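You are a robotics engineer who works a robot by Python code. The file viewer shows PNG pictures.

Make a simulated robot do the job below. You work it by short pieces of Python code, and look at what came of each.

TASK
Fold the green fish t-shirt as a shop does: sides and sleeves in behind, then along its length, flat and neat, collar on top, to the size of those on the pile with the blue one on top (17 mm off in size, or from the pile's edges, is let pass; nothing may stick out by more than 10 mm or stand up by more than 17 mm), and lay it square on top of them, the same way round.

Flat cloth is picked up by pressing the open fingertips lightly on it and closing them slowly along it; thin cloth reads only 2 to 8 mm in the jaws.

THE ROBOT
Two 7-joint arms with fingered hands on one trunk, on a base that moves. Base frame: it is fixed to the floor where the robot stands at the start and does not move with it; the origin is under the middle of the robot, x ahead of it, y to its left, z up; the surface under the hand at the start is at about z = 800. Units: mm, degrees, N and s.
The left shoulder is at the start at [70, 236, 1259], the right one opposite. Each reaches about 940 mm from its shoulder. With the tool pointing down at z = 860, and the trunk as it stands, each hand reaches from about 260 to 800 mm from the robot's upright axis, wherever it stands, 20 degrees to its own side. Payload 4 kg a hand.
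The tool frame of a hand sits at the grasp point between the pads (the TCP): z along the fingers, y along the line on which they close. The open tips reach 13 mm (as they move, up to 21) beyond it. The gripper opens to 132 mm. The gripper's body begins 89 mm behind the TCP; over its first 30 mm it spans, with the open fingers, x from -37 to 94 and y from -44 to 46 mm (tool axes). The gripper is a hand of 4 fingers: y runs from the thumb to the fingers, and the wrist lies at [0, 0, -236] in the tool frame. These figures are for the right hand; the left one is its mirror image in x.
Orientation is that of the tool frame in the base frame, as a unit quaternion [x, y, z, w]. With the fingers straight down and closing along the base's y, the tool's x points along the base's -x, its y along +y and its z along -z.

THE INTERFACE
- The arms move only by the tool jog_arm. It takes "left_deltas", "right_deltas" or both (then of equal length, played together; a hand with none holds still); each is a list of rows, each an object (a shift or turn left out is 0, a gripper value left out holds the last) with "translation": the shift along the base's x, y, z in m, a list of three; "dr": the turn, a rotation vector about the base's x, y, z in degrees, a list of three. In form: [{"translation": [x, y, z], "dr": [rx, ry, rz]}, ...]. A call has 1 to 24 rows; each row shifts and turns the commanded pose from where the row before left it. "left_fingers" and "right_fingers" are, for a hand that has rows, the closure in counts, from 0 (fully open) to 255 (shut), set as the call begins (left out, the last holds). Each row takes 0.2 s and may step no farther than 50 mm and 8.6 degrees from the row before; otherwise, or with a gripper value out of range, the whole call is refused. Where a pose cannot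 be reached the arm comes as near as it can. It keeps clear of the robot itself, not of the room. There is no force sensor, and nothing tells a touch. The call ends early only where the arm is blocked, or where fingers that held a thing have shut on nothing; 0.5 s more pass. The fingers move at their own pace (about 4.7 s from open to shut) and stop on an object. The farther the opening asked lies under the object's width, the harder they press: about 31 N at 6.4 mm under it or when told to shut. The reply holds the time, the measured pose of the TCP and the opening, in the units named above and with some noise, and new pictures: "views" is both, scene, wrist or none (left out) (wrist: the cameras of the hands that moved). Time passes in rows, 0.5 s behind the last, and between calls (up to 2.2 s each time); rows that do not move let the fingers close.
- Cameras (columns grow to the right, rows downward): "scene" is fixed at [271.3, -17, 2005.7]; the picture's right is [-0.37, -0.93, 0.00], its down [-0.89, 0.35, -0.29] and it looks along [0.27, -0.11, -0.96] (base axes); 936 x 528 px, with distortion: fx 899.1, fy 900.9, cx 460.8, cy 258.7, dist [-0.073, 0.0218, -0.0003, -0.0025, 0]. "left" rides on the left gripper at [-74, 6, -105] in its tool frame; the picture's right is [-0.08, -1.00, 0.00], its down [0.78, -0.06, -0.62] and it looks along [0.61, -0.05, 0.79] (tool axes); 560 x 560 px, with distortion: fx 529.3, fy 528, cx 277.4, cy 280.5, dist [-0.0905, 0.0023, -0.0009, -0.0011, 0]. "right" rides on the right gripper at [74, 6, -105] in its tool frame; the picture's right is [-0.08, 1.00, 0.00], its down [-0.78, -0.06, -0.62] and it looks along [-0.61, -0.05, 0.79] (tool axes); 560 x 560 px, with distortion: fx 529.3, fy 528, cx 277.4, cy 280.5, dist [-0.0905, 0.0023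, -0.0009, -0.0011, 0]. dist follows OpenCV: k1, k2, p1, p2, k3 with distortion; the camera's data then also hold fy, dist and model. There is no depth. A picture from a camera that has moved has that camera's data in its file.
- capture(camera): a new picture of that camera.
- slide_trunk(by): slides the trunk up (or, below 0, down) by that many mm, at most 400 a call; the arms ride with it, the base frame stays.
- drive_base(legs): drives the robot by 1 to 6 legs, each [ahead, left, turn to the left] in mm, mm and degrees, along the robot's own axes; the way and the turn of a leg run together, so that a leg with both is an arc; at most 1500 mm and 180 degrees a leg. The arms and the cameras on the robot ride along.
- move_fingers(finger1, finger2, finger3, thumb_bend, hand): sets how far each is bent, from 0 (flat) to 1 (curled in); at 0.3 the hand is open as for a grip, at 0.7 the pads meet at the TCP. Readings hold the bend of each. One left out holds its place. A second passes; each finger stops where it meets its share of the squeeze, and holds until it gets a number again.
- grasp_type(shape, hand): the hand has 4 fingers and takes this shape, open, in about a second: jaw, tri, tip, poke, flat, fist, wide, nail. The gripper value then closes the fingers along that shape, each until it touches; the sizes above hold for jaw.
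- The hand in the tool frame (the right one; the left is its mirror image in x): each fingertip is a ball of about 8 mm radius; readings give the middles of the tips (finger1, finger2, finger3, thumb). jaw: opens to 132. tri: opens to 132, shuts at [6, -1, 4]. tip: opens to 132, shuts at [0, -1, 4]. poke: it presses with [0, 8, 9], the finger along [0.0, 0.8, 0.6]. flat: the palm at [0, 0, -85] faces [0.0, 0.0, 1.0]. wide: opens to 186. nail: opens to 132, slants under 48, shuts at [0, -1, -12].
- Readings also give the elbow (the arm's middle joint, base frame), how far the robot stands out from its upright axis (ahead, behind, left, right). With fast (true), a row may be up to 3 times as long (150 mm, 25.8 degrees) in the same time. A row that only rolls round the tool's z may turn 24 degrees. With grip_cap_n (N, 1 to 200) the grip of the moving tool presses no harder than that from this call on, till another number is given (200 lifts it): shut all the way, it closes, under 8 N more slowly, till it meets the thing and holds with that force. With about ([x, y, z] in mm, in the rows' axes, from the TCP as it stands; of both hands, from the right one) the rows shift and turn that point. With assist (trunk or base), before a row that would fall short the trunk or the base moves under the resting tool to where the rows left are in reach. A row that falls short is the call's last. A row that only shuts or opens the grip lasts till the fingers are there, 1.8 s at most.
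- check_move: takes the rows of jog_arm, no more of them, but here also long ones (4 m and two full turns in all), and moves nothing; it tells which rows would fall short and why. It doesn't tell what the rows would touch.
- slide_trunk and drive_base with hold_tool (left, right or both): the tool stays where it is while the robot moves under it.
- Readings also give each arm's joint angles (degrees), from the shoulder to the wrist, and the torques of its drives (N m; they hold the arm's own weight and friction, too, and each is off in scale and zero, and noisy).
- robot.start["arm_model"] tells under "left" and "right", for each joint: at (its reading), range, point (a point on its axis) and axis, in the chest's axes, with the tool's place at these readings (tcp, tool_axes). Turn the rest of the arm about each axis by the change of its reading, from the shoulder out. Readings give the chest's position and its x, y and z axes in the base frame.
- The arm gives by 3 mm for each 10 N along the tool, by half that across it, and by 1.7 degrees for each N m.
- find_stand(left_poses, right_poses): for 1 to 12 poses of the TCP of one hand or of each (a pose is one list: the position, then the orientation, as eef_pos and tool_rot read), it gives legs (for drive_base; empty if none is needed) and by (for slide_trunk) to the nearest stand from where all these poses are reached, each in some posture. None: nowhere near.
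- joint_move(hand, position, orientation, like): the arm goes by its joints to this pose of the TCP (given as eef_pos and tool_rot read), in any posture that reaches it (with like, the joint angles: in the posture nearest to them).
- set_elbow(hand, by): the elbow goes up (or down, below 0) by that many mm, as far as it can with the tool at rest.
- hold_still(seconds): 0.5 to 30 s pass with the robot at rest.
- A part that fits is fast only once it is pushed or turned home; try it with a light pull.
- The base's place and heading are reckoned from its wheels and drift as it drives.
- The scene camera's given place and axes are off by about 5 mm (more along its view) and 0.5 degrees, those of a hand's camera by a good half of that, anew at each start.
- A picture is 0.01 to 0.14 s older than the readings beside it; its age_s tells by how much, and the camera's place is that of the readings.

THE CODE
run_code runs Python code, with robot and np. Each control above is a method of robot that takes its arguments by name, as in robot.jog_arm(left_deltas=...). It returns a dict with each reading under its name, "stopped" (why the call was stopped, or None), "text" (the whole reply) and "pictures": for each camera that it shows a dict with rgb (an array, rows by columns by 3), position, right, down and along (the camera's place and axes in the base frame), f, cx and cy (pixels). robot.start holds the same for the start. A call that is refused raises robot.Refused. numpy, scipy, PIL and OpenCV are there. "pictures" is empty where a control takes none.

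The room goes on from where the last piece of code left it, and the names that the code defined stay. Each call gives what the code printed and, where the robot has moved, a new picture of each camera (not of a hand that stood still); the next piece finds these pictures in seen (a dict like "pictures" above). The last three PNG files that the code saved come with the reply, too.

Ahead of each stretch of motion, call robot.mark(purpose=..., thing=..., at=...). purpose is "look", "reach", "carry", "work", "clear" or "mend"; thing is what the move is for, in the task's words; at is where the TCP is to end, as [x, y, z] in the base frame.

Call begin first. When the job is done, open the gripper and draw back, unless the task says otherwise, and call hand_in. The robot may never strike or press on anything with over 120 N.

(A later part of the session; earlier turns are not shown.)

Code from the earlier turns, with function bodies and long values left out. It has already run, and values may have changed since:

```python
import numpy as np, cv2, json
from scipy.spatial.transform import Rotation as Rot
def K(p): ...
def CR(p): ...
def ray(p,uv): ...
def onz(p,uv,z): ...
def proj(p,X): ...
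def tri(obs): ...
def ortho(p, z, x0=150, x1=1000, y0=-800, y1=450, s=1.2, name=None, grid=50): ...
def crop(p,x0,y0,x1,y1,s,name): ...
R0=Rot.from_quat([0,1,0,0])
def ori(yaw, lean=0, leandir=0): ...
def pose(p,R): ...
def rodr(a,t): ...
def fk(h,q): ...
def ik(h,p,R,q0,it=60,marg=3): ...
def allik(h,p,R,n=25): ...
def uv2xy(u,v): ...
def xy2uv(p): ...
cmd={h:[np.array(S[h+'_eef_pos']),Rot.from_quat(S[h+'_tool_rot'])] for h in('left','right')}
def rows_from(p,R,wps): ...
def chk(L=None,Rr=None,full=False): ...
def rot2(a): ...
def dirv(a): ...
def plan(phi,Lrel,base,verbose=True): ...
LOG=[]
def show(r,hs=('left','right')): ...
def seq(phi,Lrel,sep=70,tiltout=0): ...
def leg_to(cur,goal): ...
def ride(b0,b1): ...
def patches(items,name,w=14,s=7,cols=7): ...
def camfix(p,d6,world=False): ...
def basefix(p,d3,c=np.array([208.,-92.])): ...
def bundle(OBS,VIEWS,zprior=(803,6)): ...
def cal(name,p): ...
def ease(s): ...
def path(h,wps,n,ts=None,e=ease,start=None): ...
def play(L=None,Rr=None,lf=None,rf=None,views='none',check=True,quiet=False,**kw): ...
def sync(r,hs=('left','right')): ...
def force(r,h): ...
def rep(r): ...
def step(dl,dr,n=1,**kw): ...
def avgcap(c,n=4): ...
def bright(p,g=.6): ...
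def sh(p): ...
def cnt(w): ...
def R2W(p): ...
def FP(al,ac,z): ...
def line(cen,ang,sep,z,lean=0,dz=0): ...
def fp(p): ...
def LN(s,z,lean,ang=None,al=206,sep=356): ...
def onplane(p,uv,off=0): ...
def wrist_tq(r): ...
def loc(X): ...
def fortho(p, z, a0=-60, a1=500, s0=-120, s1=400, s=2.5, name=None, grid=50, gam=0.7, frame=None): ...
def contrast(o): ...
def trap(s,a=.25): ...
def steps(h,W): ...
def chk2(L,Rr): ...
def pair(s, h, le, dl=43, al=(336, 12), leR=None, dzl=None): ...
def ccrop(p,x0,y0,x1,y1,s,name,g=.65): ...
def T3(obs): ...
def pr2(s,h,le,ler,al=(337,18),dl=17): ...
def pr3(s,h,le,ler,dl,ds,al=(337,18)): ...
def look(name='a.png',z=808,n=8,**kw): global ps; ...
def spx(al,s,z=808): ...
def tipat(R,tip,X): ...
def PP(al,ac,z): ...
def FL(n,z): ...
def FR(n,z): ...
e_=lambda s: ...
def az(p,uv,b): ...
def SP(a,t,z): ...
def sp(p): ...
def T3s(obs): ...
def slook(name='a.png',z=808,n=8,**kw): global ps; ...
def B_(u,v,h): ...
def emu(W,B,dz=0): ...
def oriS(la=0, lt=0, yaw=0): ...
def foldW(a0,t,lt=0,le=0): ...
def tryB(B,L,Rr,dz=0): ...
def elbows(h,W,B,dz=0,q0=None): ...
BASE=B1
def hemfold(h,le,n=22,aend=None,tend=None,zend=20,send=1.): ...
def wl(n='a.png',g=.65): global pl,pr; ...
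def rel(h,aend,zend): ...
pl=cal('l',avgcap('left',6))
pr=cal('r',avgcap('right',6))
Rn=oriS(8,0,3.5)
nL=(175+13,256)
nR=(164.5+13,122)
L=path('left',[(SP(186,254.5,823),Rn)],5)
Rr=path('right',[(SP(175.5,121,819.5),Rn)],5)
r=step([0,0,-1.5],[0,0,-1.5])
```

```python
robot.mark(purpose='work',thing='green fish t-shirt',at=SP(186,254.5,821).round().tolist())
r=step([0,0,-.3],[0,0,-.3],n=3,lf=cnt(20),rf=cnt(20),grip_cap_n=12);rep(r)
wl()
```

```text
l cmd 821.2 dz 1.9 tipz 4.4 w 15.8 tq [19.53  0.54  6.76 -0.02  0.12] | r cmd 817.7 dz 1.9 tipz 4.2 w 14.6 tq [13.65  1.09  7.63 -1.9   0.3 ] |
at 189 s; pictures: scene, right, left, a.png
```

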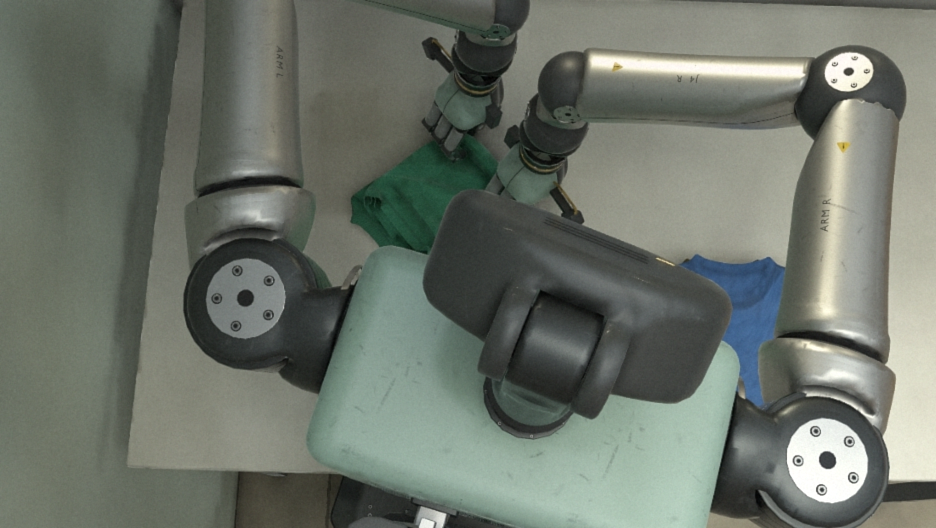

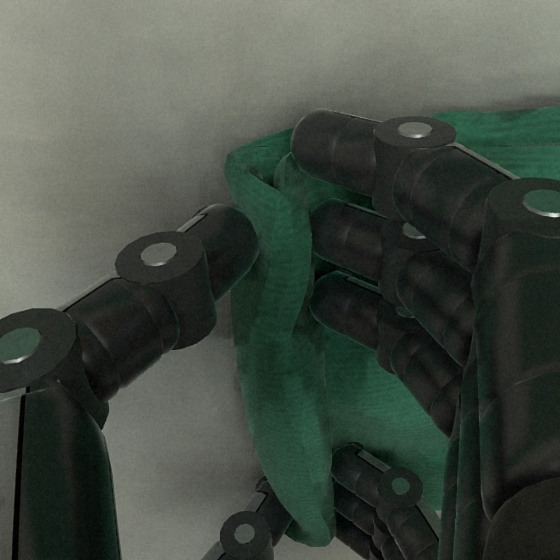

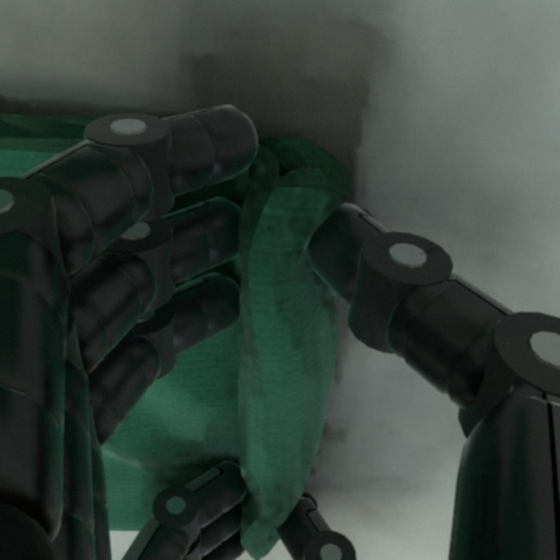

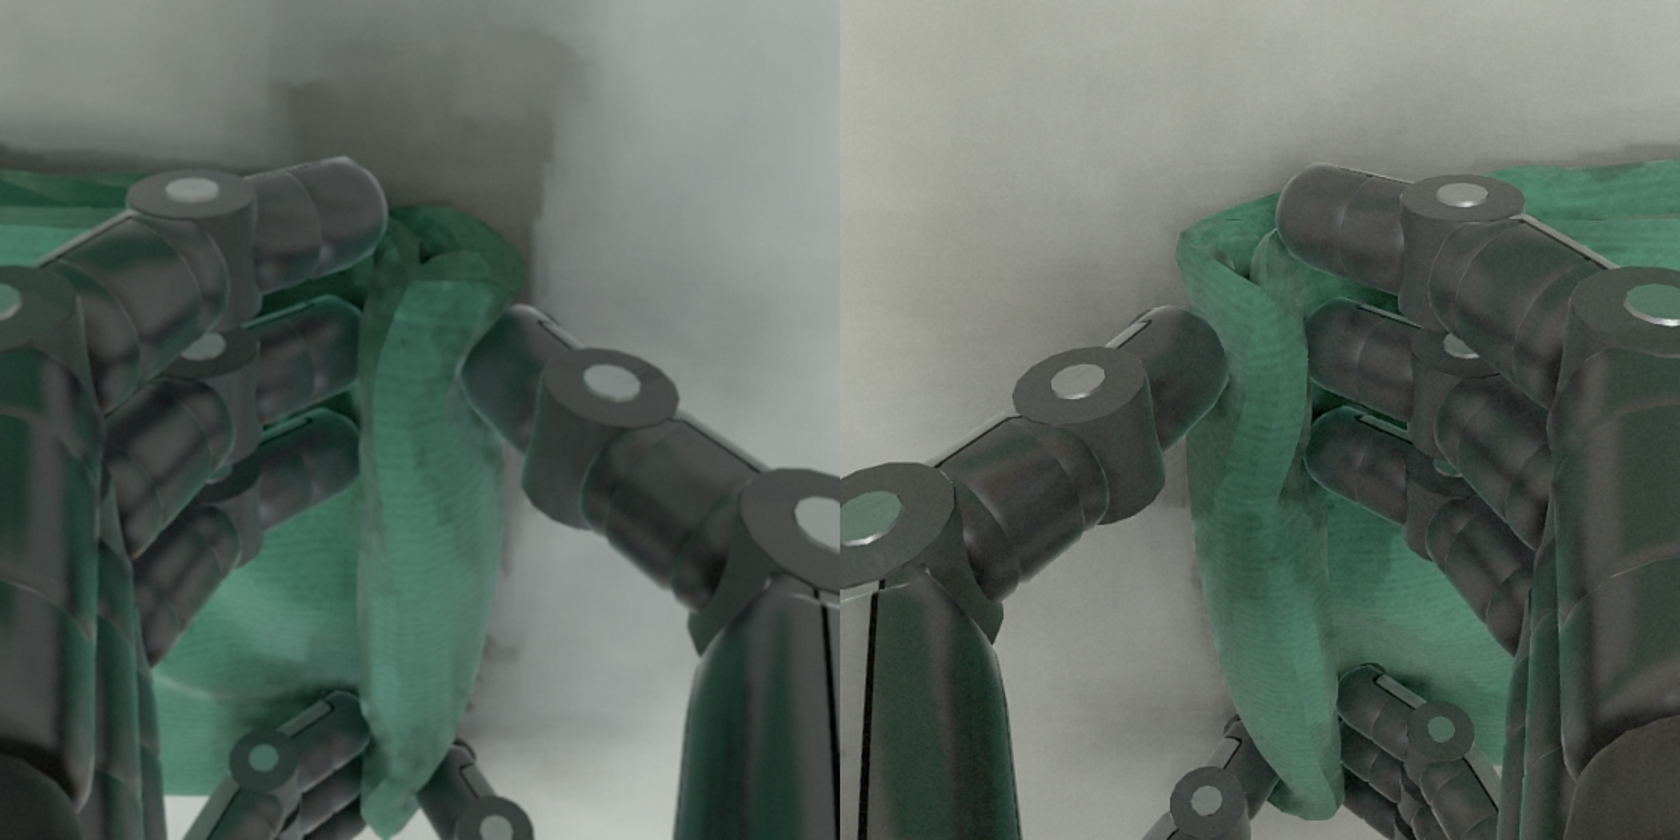

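```python
r=step([0,0,.3],[0,0,.3],n=3,lf=255,rf=255,grip_cap_n=12);rep(r)
wl();slook('b.png',z=812)
print(r['left_fingertips'],r['right_fingertips'])
```

```text
l cmd 821.5 dz 1.9 tipz 3.1 w 13.3 tq [19.67  0.17  6.96 -0.17  0.31] | r cmd 818.0 dz 1.4 tipz 3.5 w 10.9 tq [14.49  2.03  7.59 -2.18  0.16] |
[[-23.3, 10.2, 2.9], [-0.2, 14.1, 4.3], [23.2, 12.0, 4.2], [0.1, -9.7, 1.2]] [[22.8, 7.6, 4.5], [-0.3, 13.1, 4.7], [-23.5, 9.7, 3.9], [-0.3, -10.0, 1.1]]
at 191 s; pictures: scene, right, left, a.png, b.png
```

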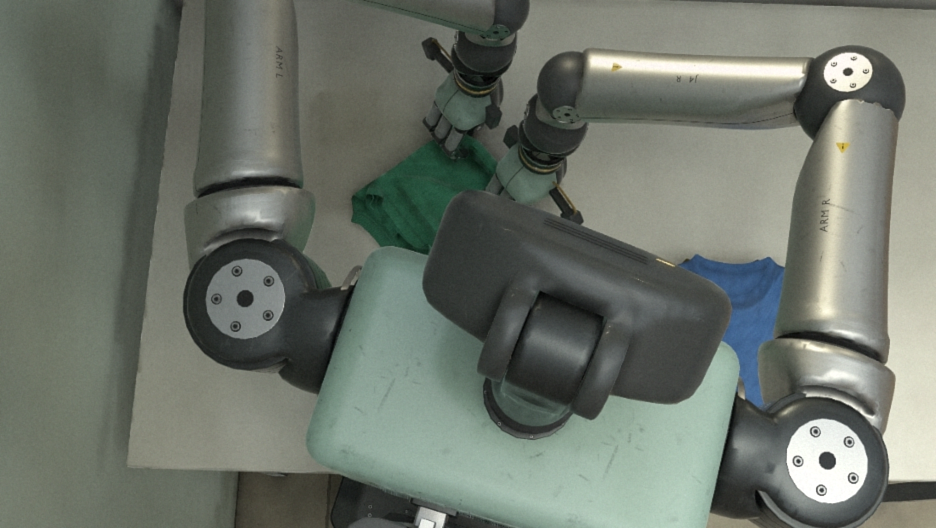

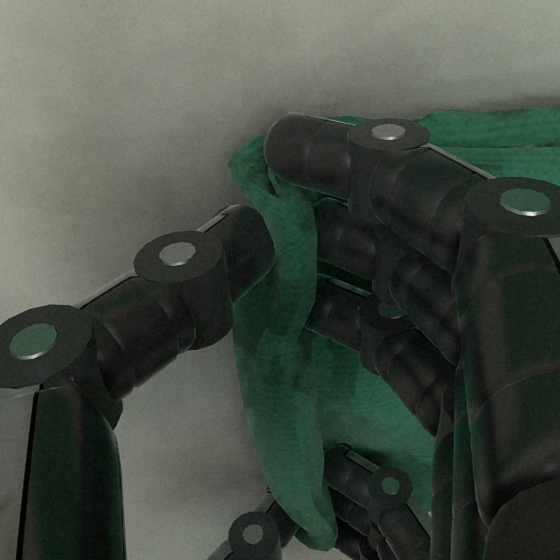

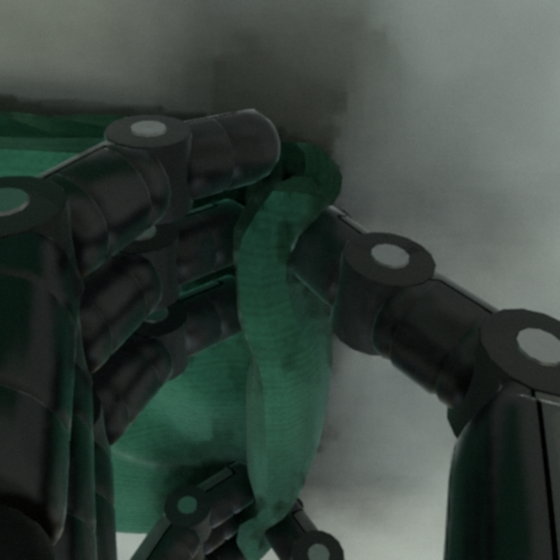

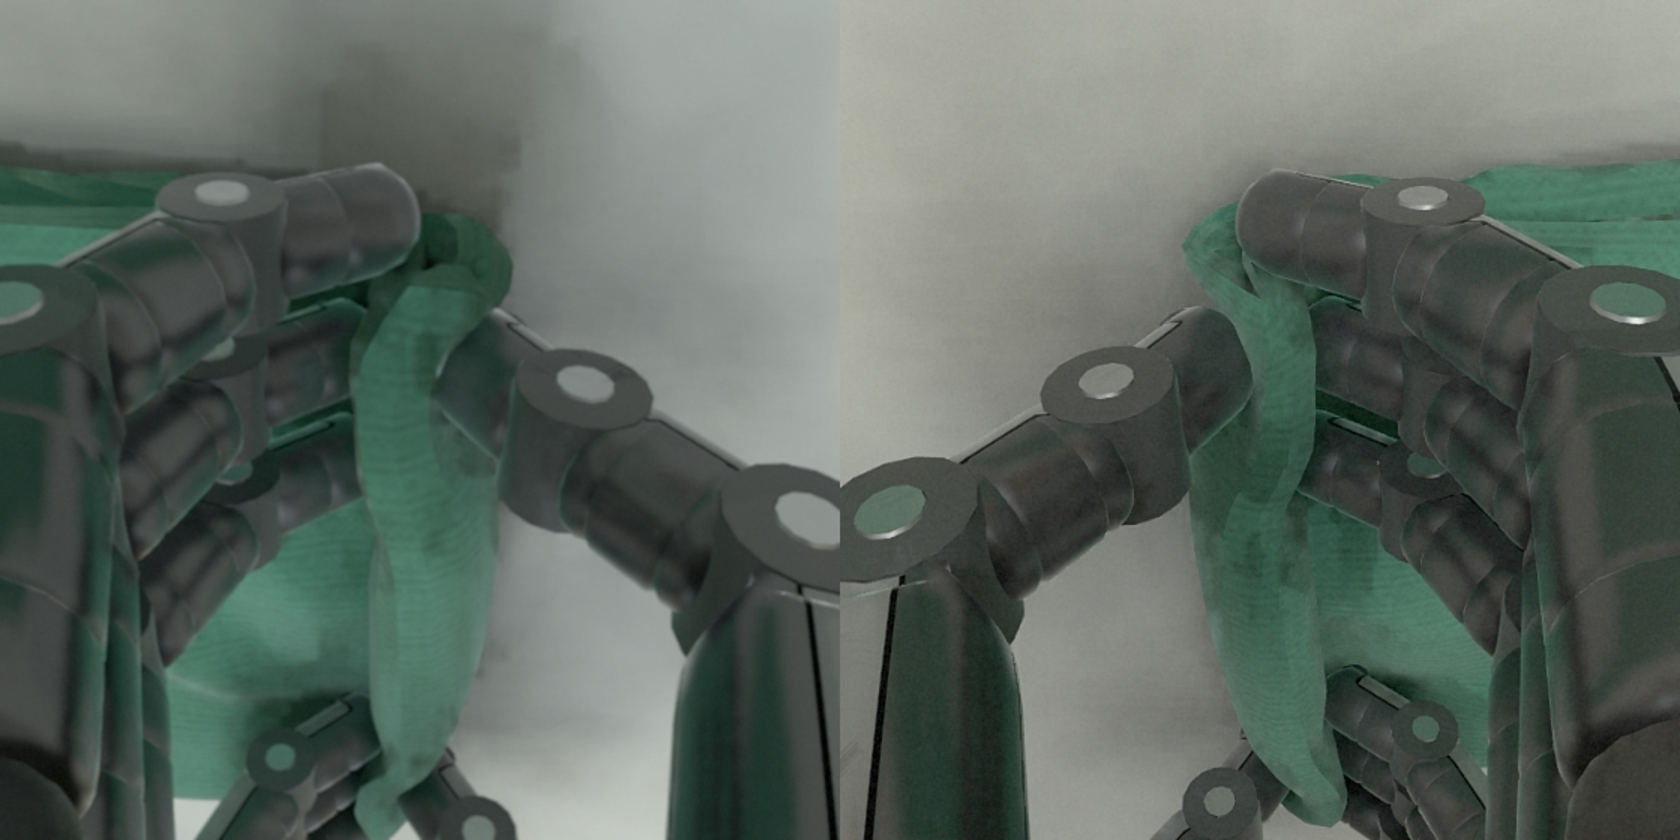

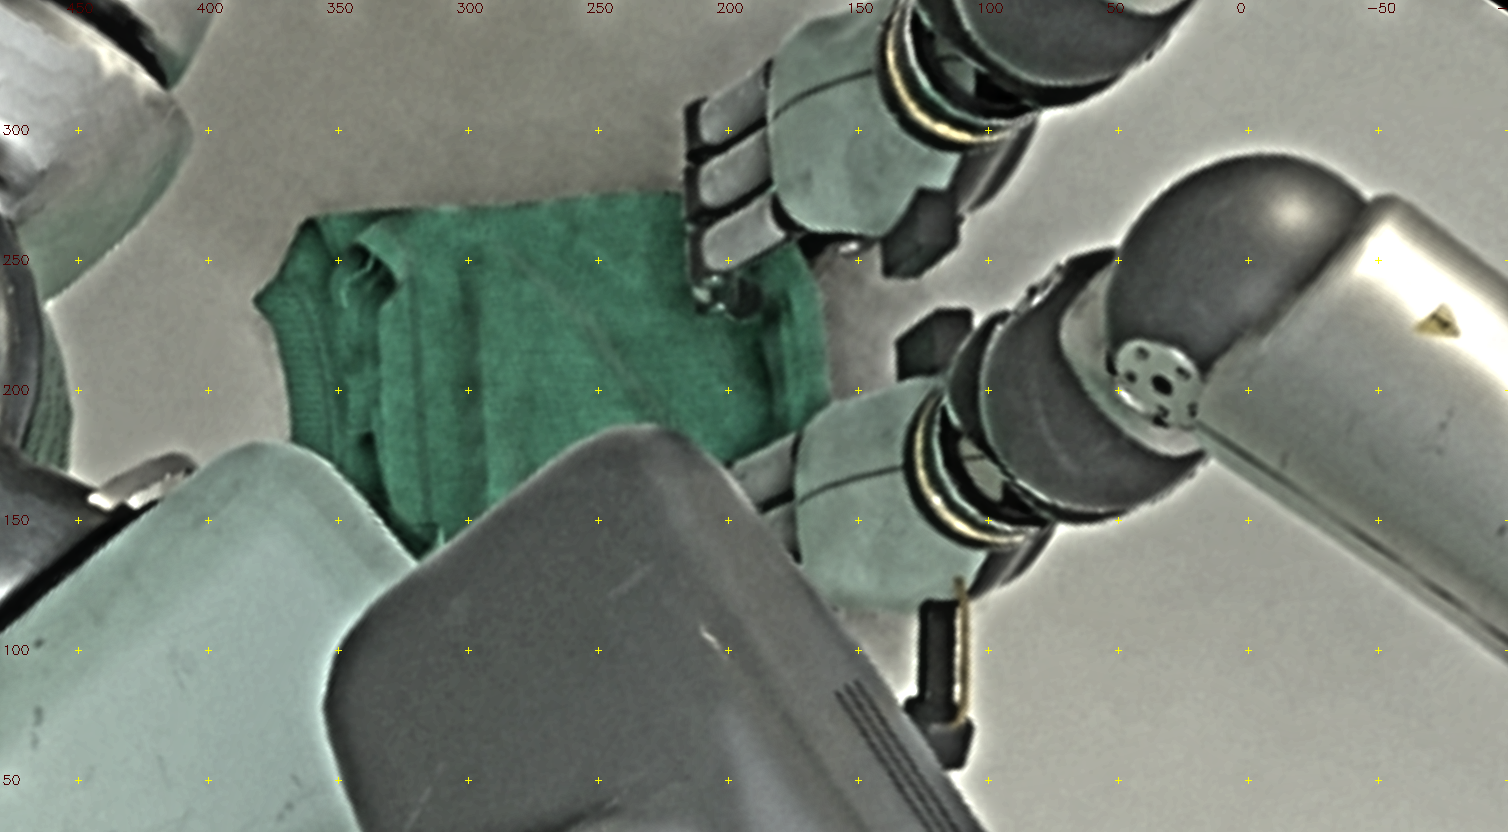

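```python
GN={h:[cmd[h][0].copy(),cmd[h][1]] for h in cmd}
dv=GN['left'][0]-GN['right'][0];SEP=np.linalg.norm(dv[:2]);DZ=dv[2];LINE=np.degrees(np.arctan2(dv[1],dv[0]));print(SEP,DZ,LINE)
MID0=(GN['left'][0]+GN['right'][0])/2
def pair(mid,line,la,sep=None,dz=None):
    # both hands from their middle point, the heading of the line right->left, and the lean toward the fingers' side
    sep=SEP if sep is None else sep;dz=DZ if dz is None else dz
    d=np.r_[dirv(line)*sep/2,dz/2];R=Rot.from_euler('z',line-LINE,degrees=True)*oriS(la,0,3.5)
    return (np.array(mid)+d,R),(np.array(mid)-d,R)
def UV(u,v,z): return np.r_[uv2xy(u,v),z]
def unz(P): return [p[0] for p in P],[p[1] for p in P]
def layP(u0=640,v=-281):
    return [pair(UV(u,v,z),67.5,la) for u,z,la in((u0,1090,0),(600,1030,-6),(550,980,-15),(490,925,-28),(440,890,-38),(415,880,-40),(385,890,-40),(370,930,-35))]
def toCur(P,B): 
    a,b=unz(P);return emu(a,B),emu(b,B)
for st in[(0,-215,0),(-20,-215,0),(20,-215,0),(0,-180,-8),(-20,-240,0),(20,-150,-15)]:
    B=B_(*st);l,r_=toCur(layP(),B)
    up=pair(MID0+[0,0,230],LINE,4)
    print(st,chk2([up[0]]+l,[up[1]]+r_)[:420])
    print('   ',[e[:2] for e in elbows('right',unz(layP())[1],B)][::2])
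```

```text
133.91228472399382 3.5 16.797151614667776
(0, -215, 0) left hand would fall short: row 2 (row 2: the arm would meet the other arm; short by 74.0 mm and 11.0 degrees; another posture of the arm reaches the last pose) | right hand would fall short: row 6, 7, 8, 9 (row 6: the arm would meet the other arm; short by 36.0 mm and 6.0 degrees; the last pose is in reach with the trunk moved by 100.0 mm)
    [([374.0, -481.0], 1427), ([367.0, -587.0], 1376), ([410.0, -468.0], 1333), ([390.0, -326.0], 1326)]
(-20, -215, 0) left hand would fall short: row 2 (row 2: the arm would meet the other arm; short by 82.0 mm and 11.0 degrees; another posture of the arm reaches the last pose) | right hand would fall short: row 6, 7, 8, 9 (row 6: the arm would meet the other arm; short by 27.0 mm and 4.0 degrees; the last pose is in reach with the trunk moved by 50.0 mm)
    [([361.0, -459.0], 1416), ([351.0, -582.0], 1372), ([388.0, -506.0], 1320), ([382.0, -370.0], 1332)]
(20, -215, 0) left hand would fall short: row 2, 7, 8 (row 2: the arm would meet the other arm; short by 50.0 mm and 8.0 degrees; the last pose is in reach with the trunk moved by 50.0 mm) | right hand would fall short: row 6, 7, 8, 9 (row 6: the arm would meet the other arm; short by 45.0 mm and 7.0 degrees; the last pose is in reach with the trunk moved by 100.0 mm)
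    [([387.0, -500.0], 1434), ([383.0, -591.0], 1381), ([428.0, -424.0], 1342), ([405.0, -310.0], 1321)]
(0, -180, -8) left hand would fall short: row 2, 8 (row 2: the arm would meet the other arm; short by 82.0 mm and 18.0 degrees; the last pose is in reach with the trunk moved by 50.0 mm) | right hand would fall short: row 6, 7, 8, 9 (row 6: the arm would meet the other arm; short by 19.0 mm and 3.0 degrees; the last pose is in reach with the trunk moved by 50.0 mm)
    [([349.0, -434.0], 1413), ([330.0, -570.0], 1373), ([359.0, -546.0], 1300), ([380.0, -416.0], 1323)]
(-20, -240, 0) left hand would fall short: row 2 (row 2: the arm would meet the other arm; short by 91.0 mm and 13.0 degrees; the last pose is in reach with the trunk moved by 50.0 mm) | right hand would fall short: row 6, 7, 8, 9 (row 6: the arm would meet the other arm; short by 34.0 mm and 6.0 degrees; the last pose is in reach with the trunk moved by 50.0 mm)
    [([362.0, -465.0], 1414), ([359.0, -584.0], 1375), ([391.0, -491.0], 1330), ([372.0, -366.0], 1342)]
(20, -150, -15) left hand would fall short: row 2, 7, 8 (row 2: the arm would meet the other arm; short by 14.0 mm and 4.0 degrees; the last pose is in reach with the trunk moved by 100.0 mm) | right hand would fall short: row 2, 7, 8, 9 (row 2: the arm would meet the other arm; short by 25.0 mm and 4.0 degrees; the last pose is in reach with the trunk moved by 50.0 mm)
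    [([341.0, -411.0], 1410), ([312.0, -558.0], 1373), ([320.0, -581.0], 1277), ([362.0, -482.0], 1302)]
at 191 s; pictures: scene
```

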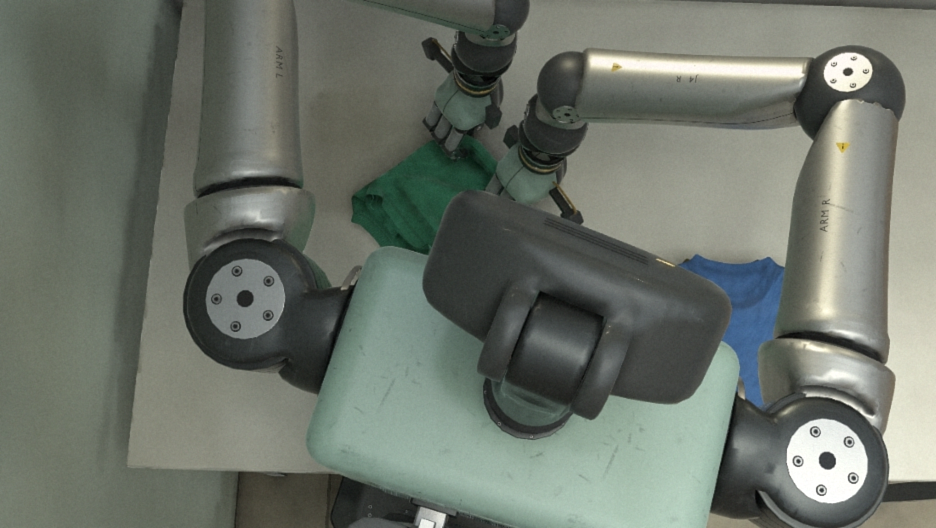

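```python
def seq(B,dz,le,u0=640,v=-281,nup=9):
    # in the present base's frame
    l0,r0=emu([pair(UV(u0,v,1090),67.5,0)[0]],B,dz),emu([pair(UV(u0,v,1090),67.5,0)[1]],B,dz)
    m1=(l0[0][0]+r0[0][0])/2;ln=67.5+BASE[2]-B[2]
    P=[pair(MID0+(m1-MID0)*np.array([s,s,min(1,1.6*s)]),LINE+(ln-LINE)*s,8-8*s) for s in np.arange(1,nup+1)/nup]
    L,Rr=unz(P)
    Q=[pair(UV(u,v,z),67.5,le*k) for u,z,k in((620,1060,.07),(600,1030,.15),(575,1005,.26),(550,980,.38),(520,952,.54),(490,925,.7),(465,907,.83),(440,890,.95),(415,880,1),(400,885,1),(385,895,.95),(375,915,.85),(370,940,.7))]
    a,b=unz(Q)
    return L+emu(a,B,dz),Rr+emu(b,B,dz)
def short(t): return t.replace('would fall short','X').replace('the arm would meet the ','').replace('the last pose is in reach with the trunk moved by','trunk').replace('another posture of the arm reaches the last pose','other posture')
for st in[(0,-215,0),(-30,-240,0),(0,-260,0),(0,-200,-8)]:
    for dz in(0,100,190):
        print(st,dz,short(chk2(*seq(B_(*st),dz,-35)))[:300])
```

```text
(0, -215, 0) 0 left hand X: row 9 (row 9: other arm; short by 3.0 mm and 1.0 degrees; trunk 50.0 mm) | right hand X: row 17, 18, 19, 20, 21, 22 (row 17: other arm; short by 19.0 mm and 3.0 degrees; trunk 50.0 mm)
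(0, -215, 0) 100 left hand X: row 9, 18 (row 9: other arm; short by 21.0 mm and 3.0 degrees; other posture) | right hand X: row 18, 19 (row 18: other arm; short by 17.0 mm and 1.0 degrees; other posture)
(0, -215, 0) 190 every row is in reach
(-30, -240, 0) 0 left hand X: row 6, 17, 18, 19, 20, 21, 22 (row 6: other arm; short by 20.0 mm and 2.0 degrees; trunk 100.0 mm)
(-30, -240, 0) 100 left hand X: row 8, 9 (row 8: other arm; short by 27.0 mm and 4.0 degrees; other posture) | right hand X: row 20 (row 20: other arm; short by 10.0 mm and 1.0 degrees; other posture)
(-30, -240, 0) 190 left hand X: row 9 (row 9: other arm; short by 27.0 mm and 4.0 degrees; trunk -50.0 mm)
(0, -260, 0) 0 left hand X: row 7, 9, 16, 17, 18, 19, 20, 21, 22 (row 7: other arm; short by 22.0 mm and 4.0 degrees; trunk 50.0 mm)
(0, -260, 0) 100 left hand X: row 9 (row 9: other arm; short by 15.0 mm and 3.0 degrees; other posture) | right hand X: row 17, 18, 19 (row 17: other arm; short by 18.0 mm and 2.0 degrees; other posture)
(0, -260, 0) 190 left hand X: row 22 (row 22: other arm; short by 14.0 mm and 3.0 degrees; other posture)
(0, -200, -8) 0 left hand X: row 6, 8, 9 (row 6: other arm; short by 9.0 mm and 1.0 degrees; trunk 50.0 mm) | right hand X: row 17, 18, 19, 20, 21 (row 17: other arm; short by 16.0 mm and 2.0 degrees; other posture)
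(0, -200, -8) 100 left hand X: row 8 (row 8: other arm; short by 15.0 mm and 3.0 degrees; other posture) | right hand X: row 18 (row 18: other arm; short by 17.0 mm and 1.0 degrees; other posture)
(0, -200, -8) 190 left hand X: row 9 (row 9: other arm; short by 22.0 mm and 5.0 degrees; other posture)
at 191 s; pictures: scene
```

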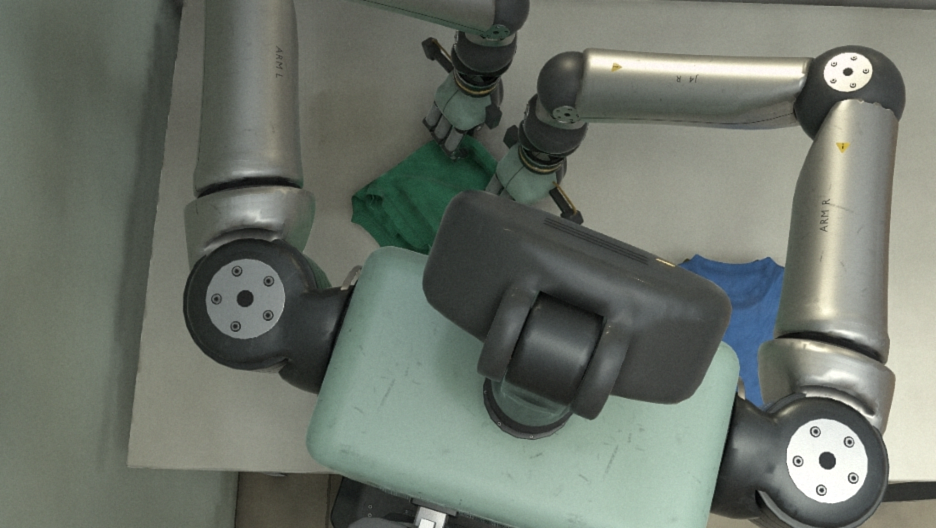

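```python
def pair(mid,line,la,ro=0,sep=None,dz=None):
    sep=SEP if sep is None else sep;dz=DZ if dz is None else dz
    d=np.r_[dirv(line)*sep/2,dz/2];R=Rot.from_euler('z',line-LINE,degrees=True)*oriS(la,0,3.5)
    return (np.array(mid)+d,R*Rot.from_euler('y',ro,degrees=True)),(np.array(mid)-d,R*Rot.from_euler('y',-ro,degrees=True))
a,b=pair(UV(500,-281,900),67.5,-30,5)
print([xy2uv(p+R.apply([0,0,-236])).round() for p,R in(a,b)])
def seq(B,dz,le,ro,u0=640,v=-281,nup=9):
    m1=emu([(UV(u0,v,1090),R0)],B,dz)[0][0];ln=67.5+BASE[2]-B[2]
    P=[pair(MID0+(m1-MID0)*np.array([s,s,min(1,1.6*s)]),LINE+(ln-LINE)*s,8-8*s,ro*min(1,1.5*s)) for s in np.arange(1,nup+1)/nup]
    L,Rr=unz(P)
    Q=[pair(UV(u,v,z),67.5,le*k,ro) for u,z,k in((620,1060,.07),(600,1030,.15),(575,1005,.26),(550,980,.38),(520,952,.54),(490,925,.7),(465,907,.83),(440,890,.95),(415,880,1),(400,885,1),(385,895,.95),(375,915,.85),(370,940,.7))]
    a,b=unz(Q)
    return L+emu(a,B,dz),Rr+emu(b,B,dz)
for st in[(0,-215,0),(-20,-230,0),(10,-230,0)]:
    for dz,ro in((0,3),(0,5),(0,7),(100,4)):
        print(st,dz,ro,short(chk2(*seq(B_(*st),dz,-35,ro)))[:300])
```

```text
[array([ 383., -184.]), array([ 382., -359.])]
(0, -215, 0) 0 3 right hand X: row 18, 19, 20, 21, 22 (row 18: other arm; short by 10.0 mm and 1.0 degrees; trunk 100.0 mm)
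(0, -215, 0) 0 5 right hand X: row 20, 21, 22 (row 20: joint 4, 5 at its end; short by 11.0 mm and 1.0 degrees; trunk 100.0 mm)
(0, -215, 0) 0 7 right hand X: row 20, 21, 22 (row 20: joint 4, 5 at its end; short by 14.0 mm and 1.0 degrees; trunk 100.0 mm)
(0, -215, 0) 100 4 every row is in reach
(-20, -230, 0) 0 3 left hand X: row 9 (row 9: other arm; short by 3.0 mm and 1.0 degrees; trunk 100.0 mm) | right hand X: row 19, 20, 22 (row 19: other arm; short by 14.0 mm and 0.0 degrees; trunk 50.0 mm)
(-20, -230, 0) 0 5 right hand X: row 21, 22 (row 21: joint 4, 5 at its end; short by 5.0 mm and 1.0 degrees; trunk 50.0 mm)
(-20, -230, 0) 0 7 right hand X: row 21, 22 (row 21: joint 4, 5 at its end; short by 11.0 mm and 1.0 degrees; trunk 50.0 mm)
(-20, -230, 0) 100 4 every row is in reach
(10, -230, 0) 0 3 right hand X: row 18, 19, 20, 21, 22 (row 18: other arm; short by 24.0 mm and 2.0 degrees; trunk 100.0 mm)
(10, -230, 0) 0 5 right hand X: row 19, 20, 21, 22 (row 19: other arm; short by 13.0 mm and 0.0 degrees; trunk 100.0 mm)
(10, -230, 0) 0 7 right hand X: row 20, 21, 22 (row 20: joint 4, 5 at its end; short by 17.0 mm and 2.0 degrees; trunk 100.0 mm)
(10, -230, 0) 100 4 right hand X: row 19, 20 (row 19: other arm; short by 6.0 mm and 0.0 degrees; other posture)
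at 191 s; pictures: scene
```

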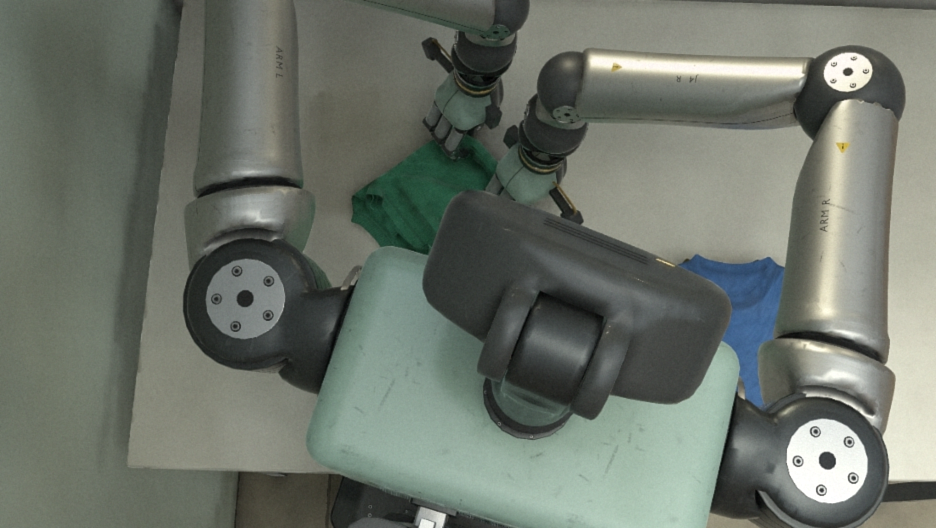

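```python
def seq(B,dz,le,ro,u0=640,v=-281,nup=9):
    m1=emu([(UV(u0,v,1090),R0)],B,dz)[0][0];ln=67.5+BASE[2]-B[2]
    P=[pair(MID0+(m1-MID0)*np.array([s,s,min(1,1.6*s)]),LINE+(ln-LINE)*s,8-8*s,ro*min(1,1.5*s)) for s in np.arange(1,nup+1)/nup]
    L,Rr=unz(P)
    Q=[pair(UV(u,v,z),67.5,le*k,ro) for u,z,k in((620,1060,.07),(600,1030,.15),(575,1005,.26),(550,980,.38),(520,952,.54),(490,925,.7),(465,907,.83),(440,890,.95),(412,878,1),(395,885,1),(375,890,1),(360,905,.9),(355,935,.8))]
    a,b=unz(Q)
    return L+emu(a,B,dz),Rr+emu(b,B,dz)
for st in[(0,-215,0),(-25,-215,0),(-25,-240,0),(-45,-230,0)]:
    for dz,le,ro in((120,-40,4.5),(160,-40,4.5),(160,-42,3.5)):
        print(st,dz,le,ro,short(chk2(*seq(B_(*st),dz,le,ro)))[:300])
```

```text
(0, -215, 0) 120 -40 4.5 every row is in reach
(0, -215, 0) 160 -40 4.5 every row is in reach
(0, -215, 0) 160 -42 3.5 every row is in reach
(-25, -215, 0) 120 -40 4.5 every row is in reach
(-25, -215, 0) 160 -40 4.5 every row is in reach
(-25, -215, 0) 160 -42 3.5 every row is in reach
(-25, -240, 0) 120 -40 4.5 every row is in reach
(-25, -240, 0) 160 -40 4.5 every row is in reach
(-25, -240, 0) 160 -42 3.5 every row is in reach
(-45, -230, 0) 120 -40 4.5 every row is in reach
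(-45, -230, 0) 160 -40 4.5 every row is in reach
(-45, -230, 0) 160 -42 3.5 every row is in reach
at 191 s; pictures: scene
```

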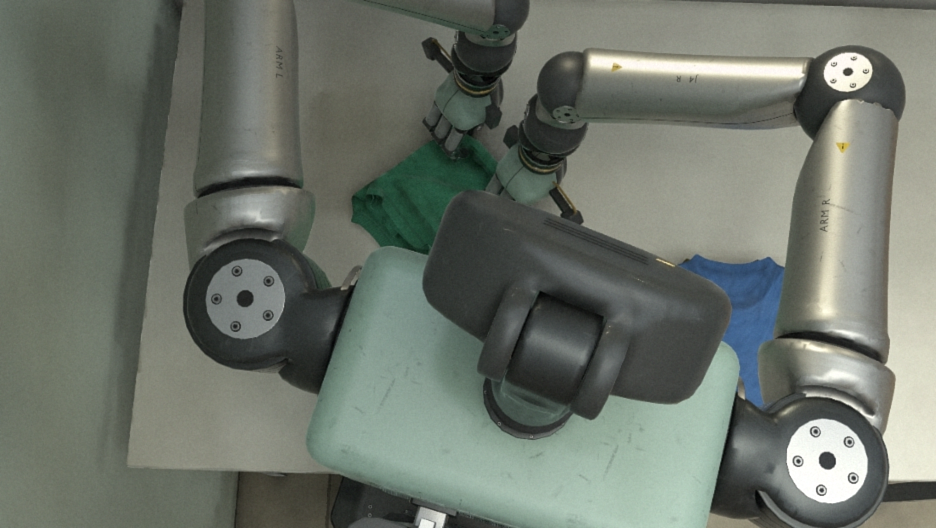

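```python
robot.mark(purpose='carry',thing='green fish t-shirt',at=UV(418,-214,882).round().tolist())
r0_=LOG[-1]
r=robot.slide_trunk(by=150);print(r['text'][:60])
for h in cmd: cmd[h][0][2]+=150
show(r)
wl()
```

```text
t: 193.4
left_eef_pos: [769.0, -218.3, 971.3]
left_tool_rot:
t 193.4 stopped None base [294.6, -70.6, -37.2] chest [299.8, -72.6, 1404.5]
  left [769.0, -218.3, 971.3] dcmd [-0.6 -0.3 -0.2] [-0.1  0.1 -0.6] w 6.2 q [99.1, 24.7, -126.1, 102.6, -63.3, 5.8, -52.2] elbow uv [773. 293.] 1437.9
  right [641.6, -257.6, 967.9] dcmd [ 0.2 -0.9 -0.1] [ 0.   0.3 -0.2] w 5.0 q [91.5, 2.6, -114.9, 100.0, -59.6, 2.7, 43.6] elbow uv [ 646. -275.] 1401.2
at 194 s; pictures: scene, right, left, a.png
```

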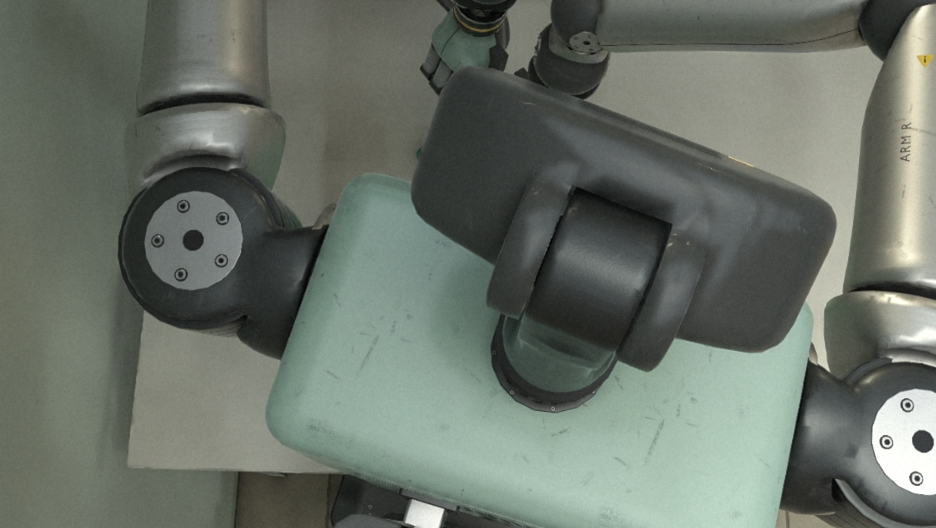

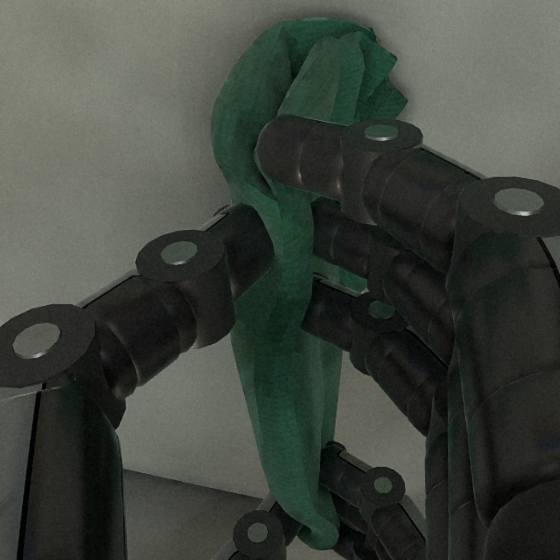

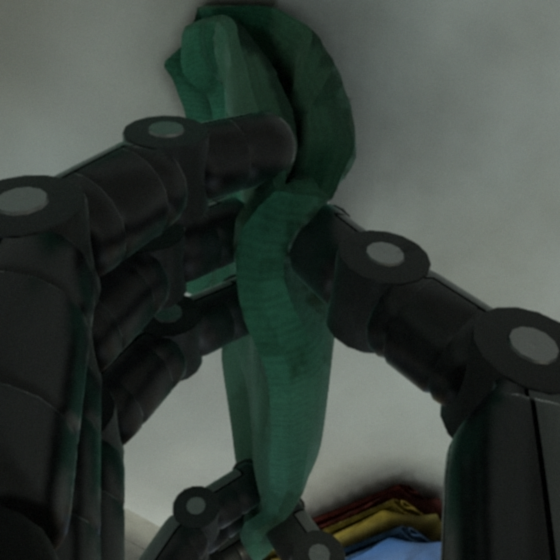

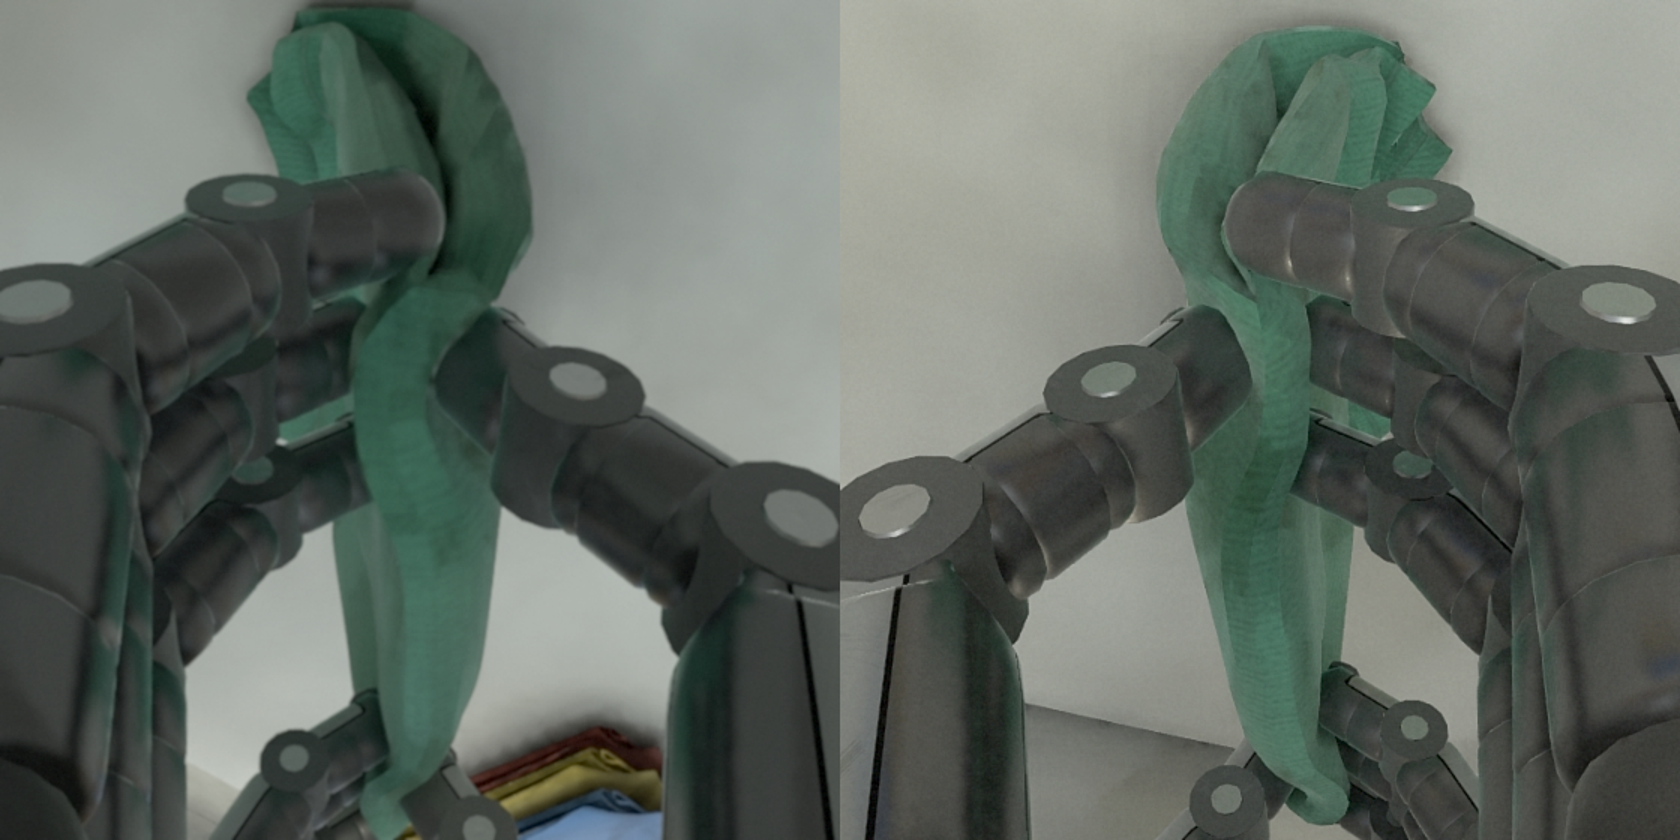

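```python
PB=B_(0,-215,0);RO=4.
m0=MID0+[0,0,150]
m1=emu([(UV(640,-281,1092),R0)],PB)[0][0];ln=67.5+BASE[2]-PB[2]
print(xy2uv(m1),ln)
n=20;P=[]
for k in range(1,n+1):
    s=k/n;sz=ease(min(1,s/.55));sx=ease(np.clip((s-.12)/.88,0,1));st_=ease(np.clip((s-.22)/.78,0,1))
    P.append(pair(m0+(m1-m0)*np.array([sx,sx,sz]),LINE+(ln-LINE)*st_,8-8*sz,RO*sx))
L,Rr=unz(P);print(steps('left',L),steps('right',Rr))
r=play(L,Rr)
wl()
```

```text
[ 901.53396638 -178.82449999] 52.8
(22, np.float64(3.5)) (28, np.float64(3.5))
t 199.1 stopped None base [294.6, -70.6, -37.2] chest [299.5, -74.4, 1404.7]
  left [805.5, -456.4, 1094.1] dcmd [0.5 0.5 0.3] [-0.  -0.2 -0.1] w 6.2 q [101.7, -0.2, -115.7, 57.4, -70.4, 25.3, -31.1] elbow uv [750. 141.] 1461.8
  right [724.1, -562.9, 1090.1] dcmd [ 0.1  0.6 -0.2] [ 0.2  0.4 -0.3] w 4.6 q [108.9, 15.0, -127.8, 73.1, -59.6, 28.7, -28.9] elbow uv [ 608. -346.] 1497.0
at 200 s; pictures: scene, right, left, a.png
```

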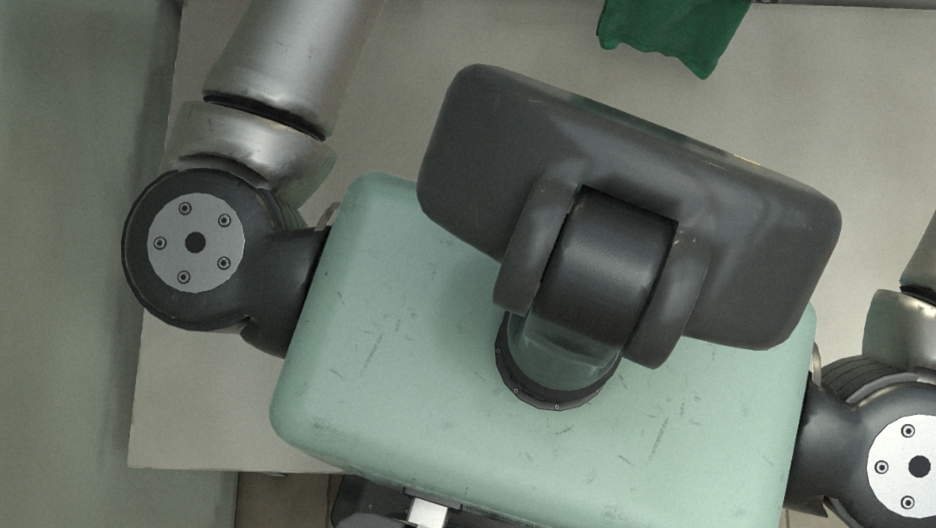

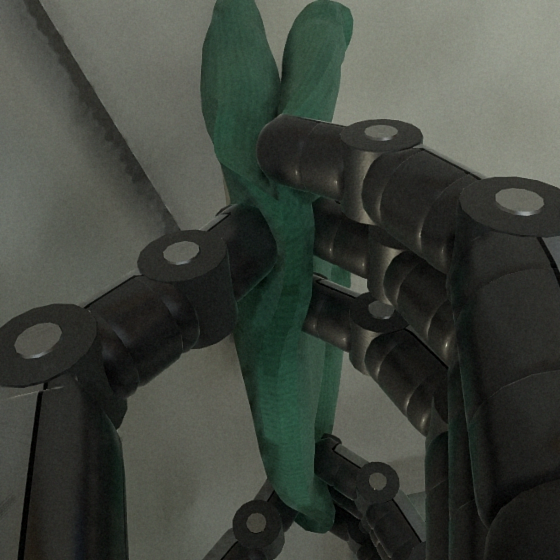

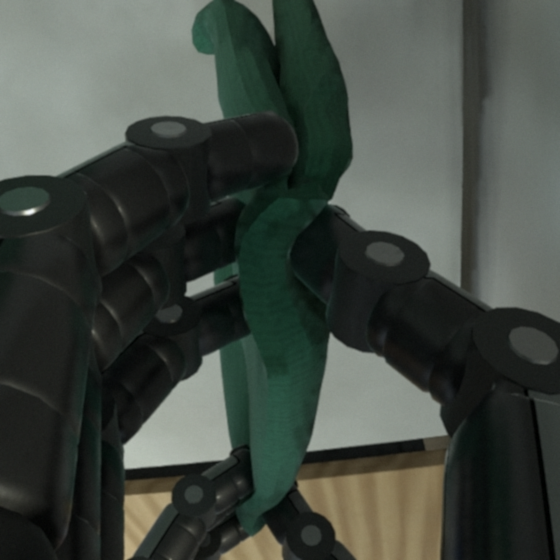

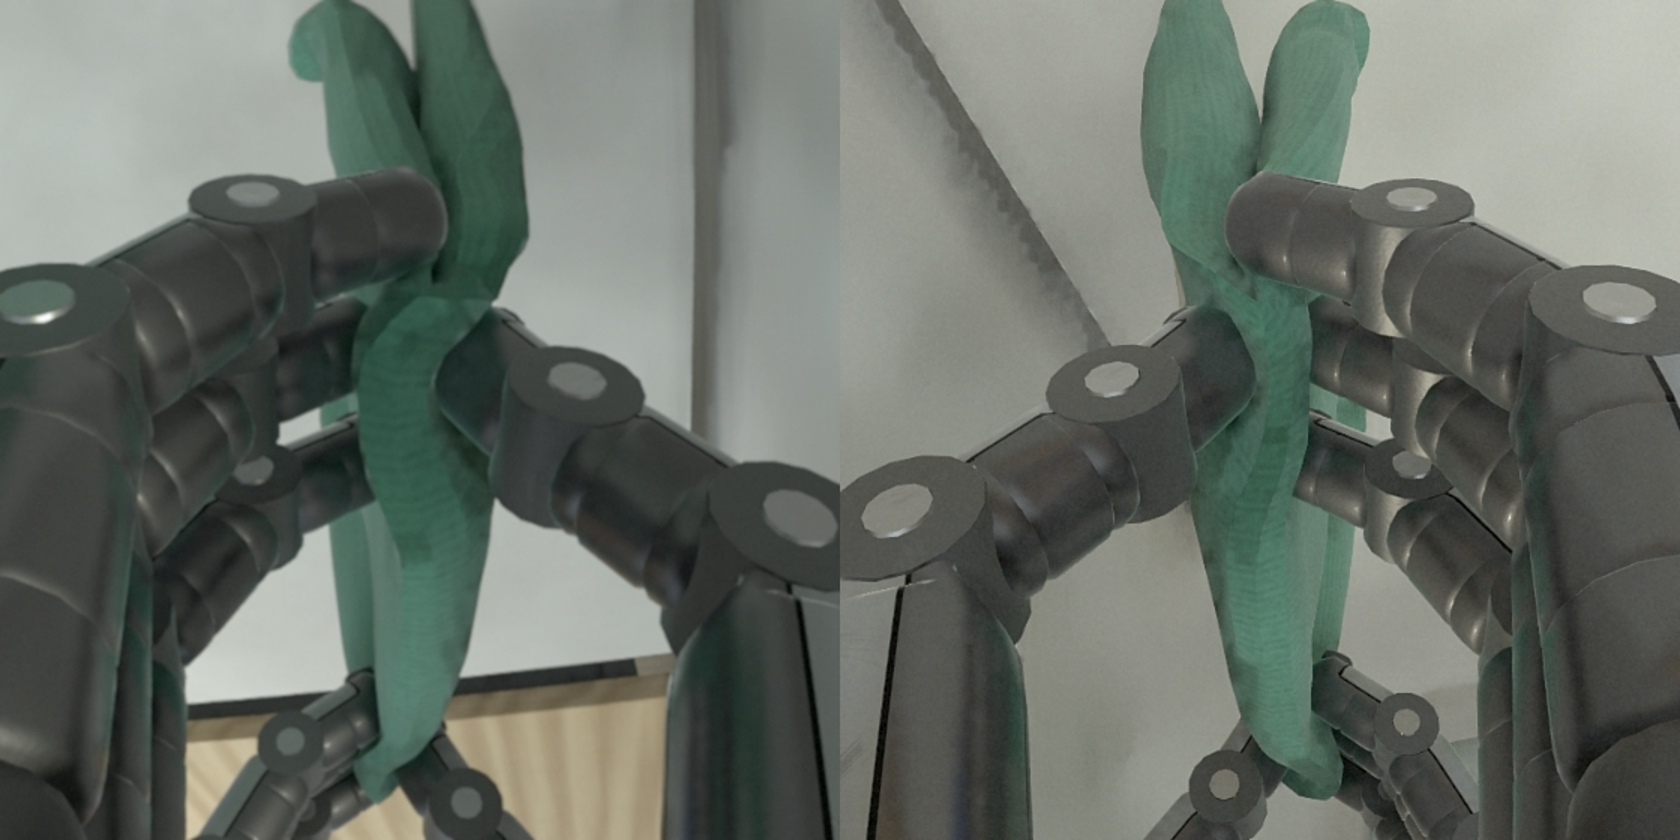

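```python
for uv in((128,469),(230,458),(320,449),(440,436),(128,480),(440,450),(462,20),(462,280),(128,555),(440,555)):
    print(uv,xy2uv(onz(pl,uv,803)).round(),xy2uv(onz(pl,uv,900)).round())
print(xy2uv(pl['position']),pl['position'][2])
ccrop(pl,100,400,480,560,4,'a.png')
ccrop(cal('s',avgcap('scene',6)),570,0,790,100,6,'b.png')
```

```text
(128, 469) [ 569. -707.] [ 660. -540.]
(230, 458) [ 729. -702.] [ 780. -536.]
(320, 449) [ 859. -702.] [ 878. -536.]
(440, 436) [1025. -704.] [1002. -538.]
(128, 480) [ 556. -740.] [ 650. -565.]
(440, 450) [1026. -742.] [1003. -566.]
(462, 20) [1039. -164.] [1013. -133.]
(462, 280) [1044. -415.] [1016. -321.]
(128, 555) [  430. -1037.] [ 556. -787.]
(440, 555) [ 1034. -1158.] [1009. -879.]
[933.94224266 -38.33337199] 1191.4773079611168
at 200 s; pictures: a.png, b.png
```

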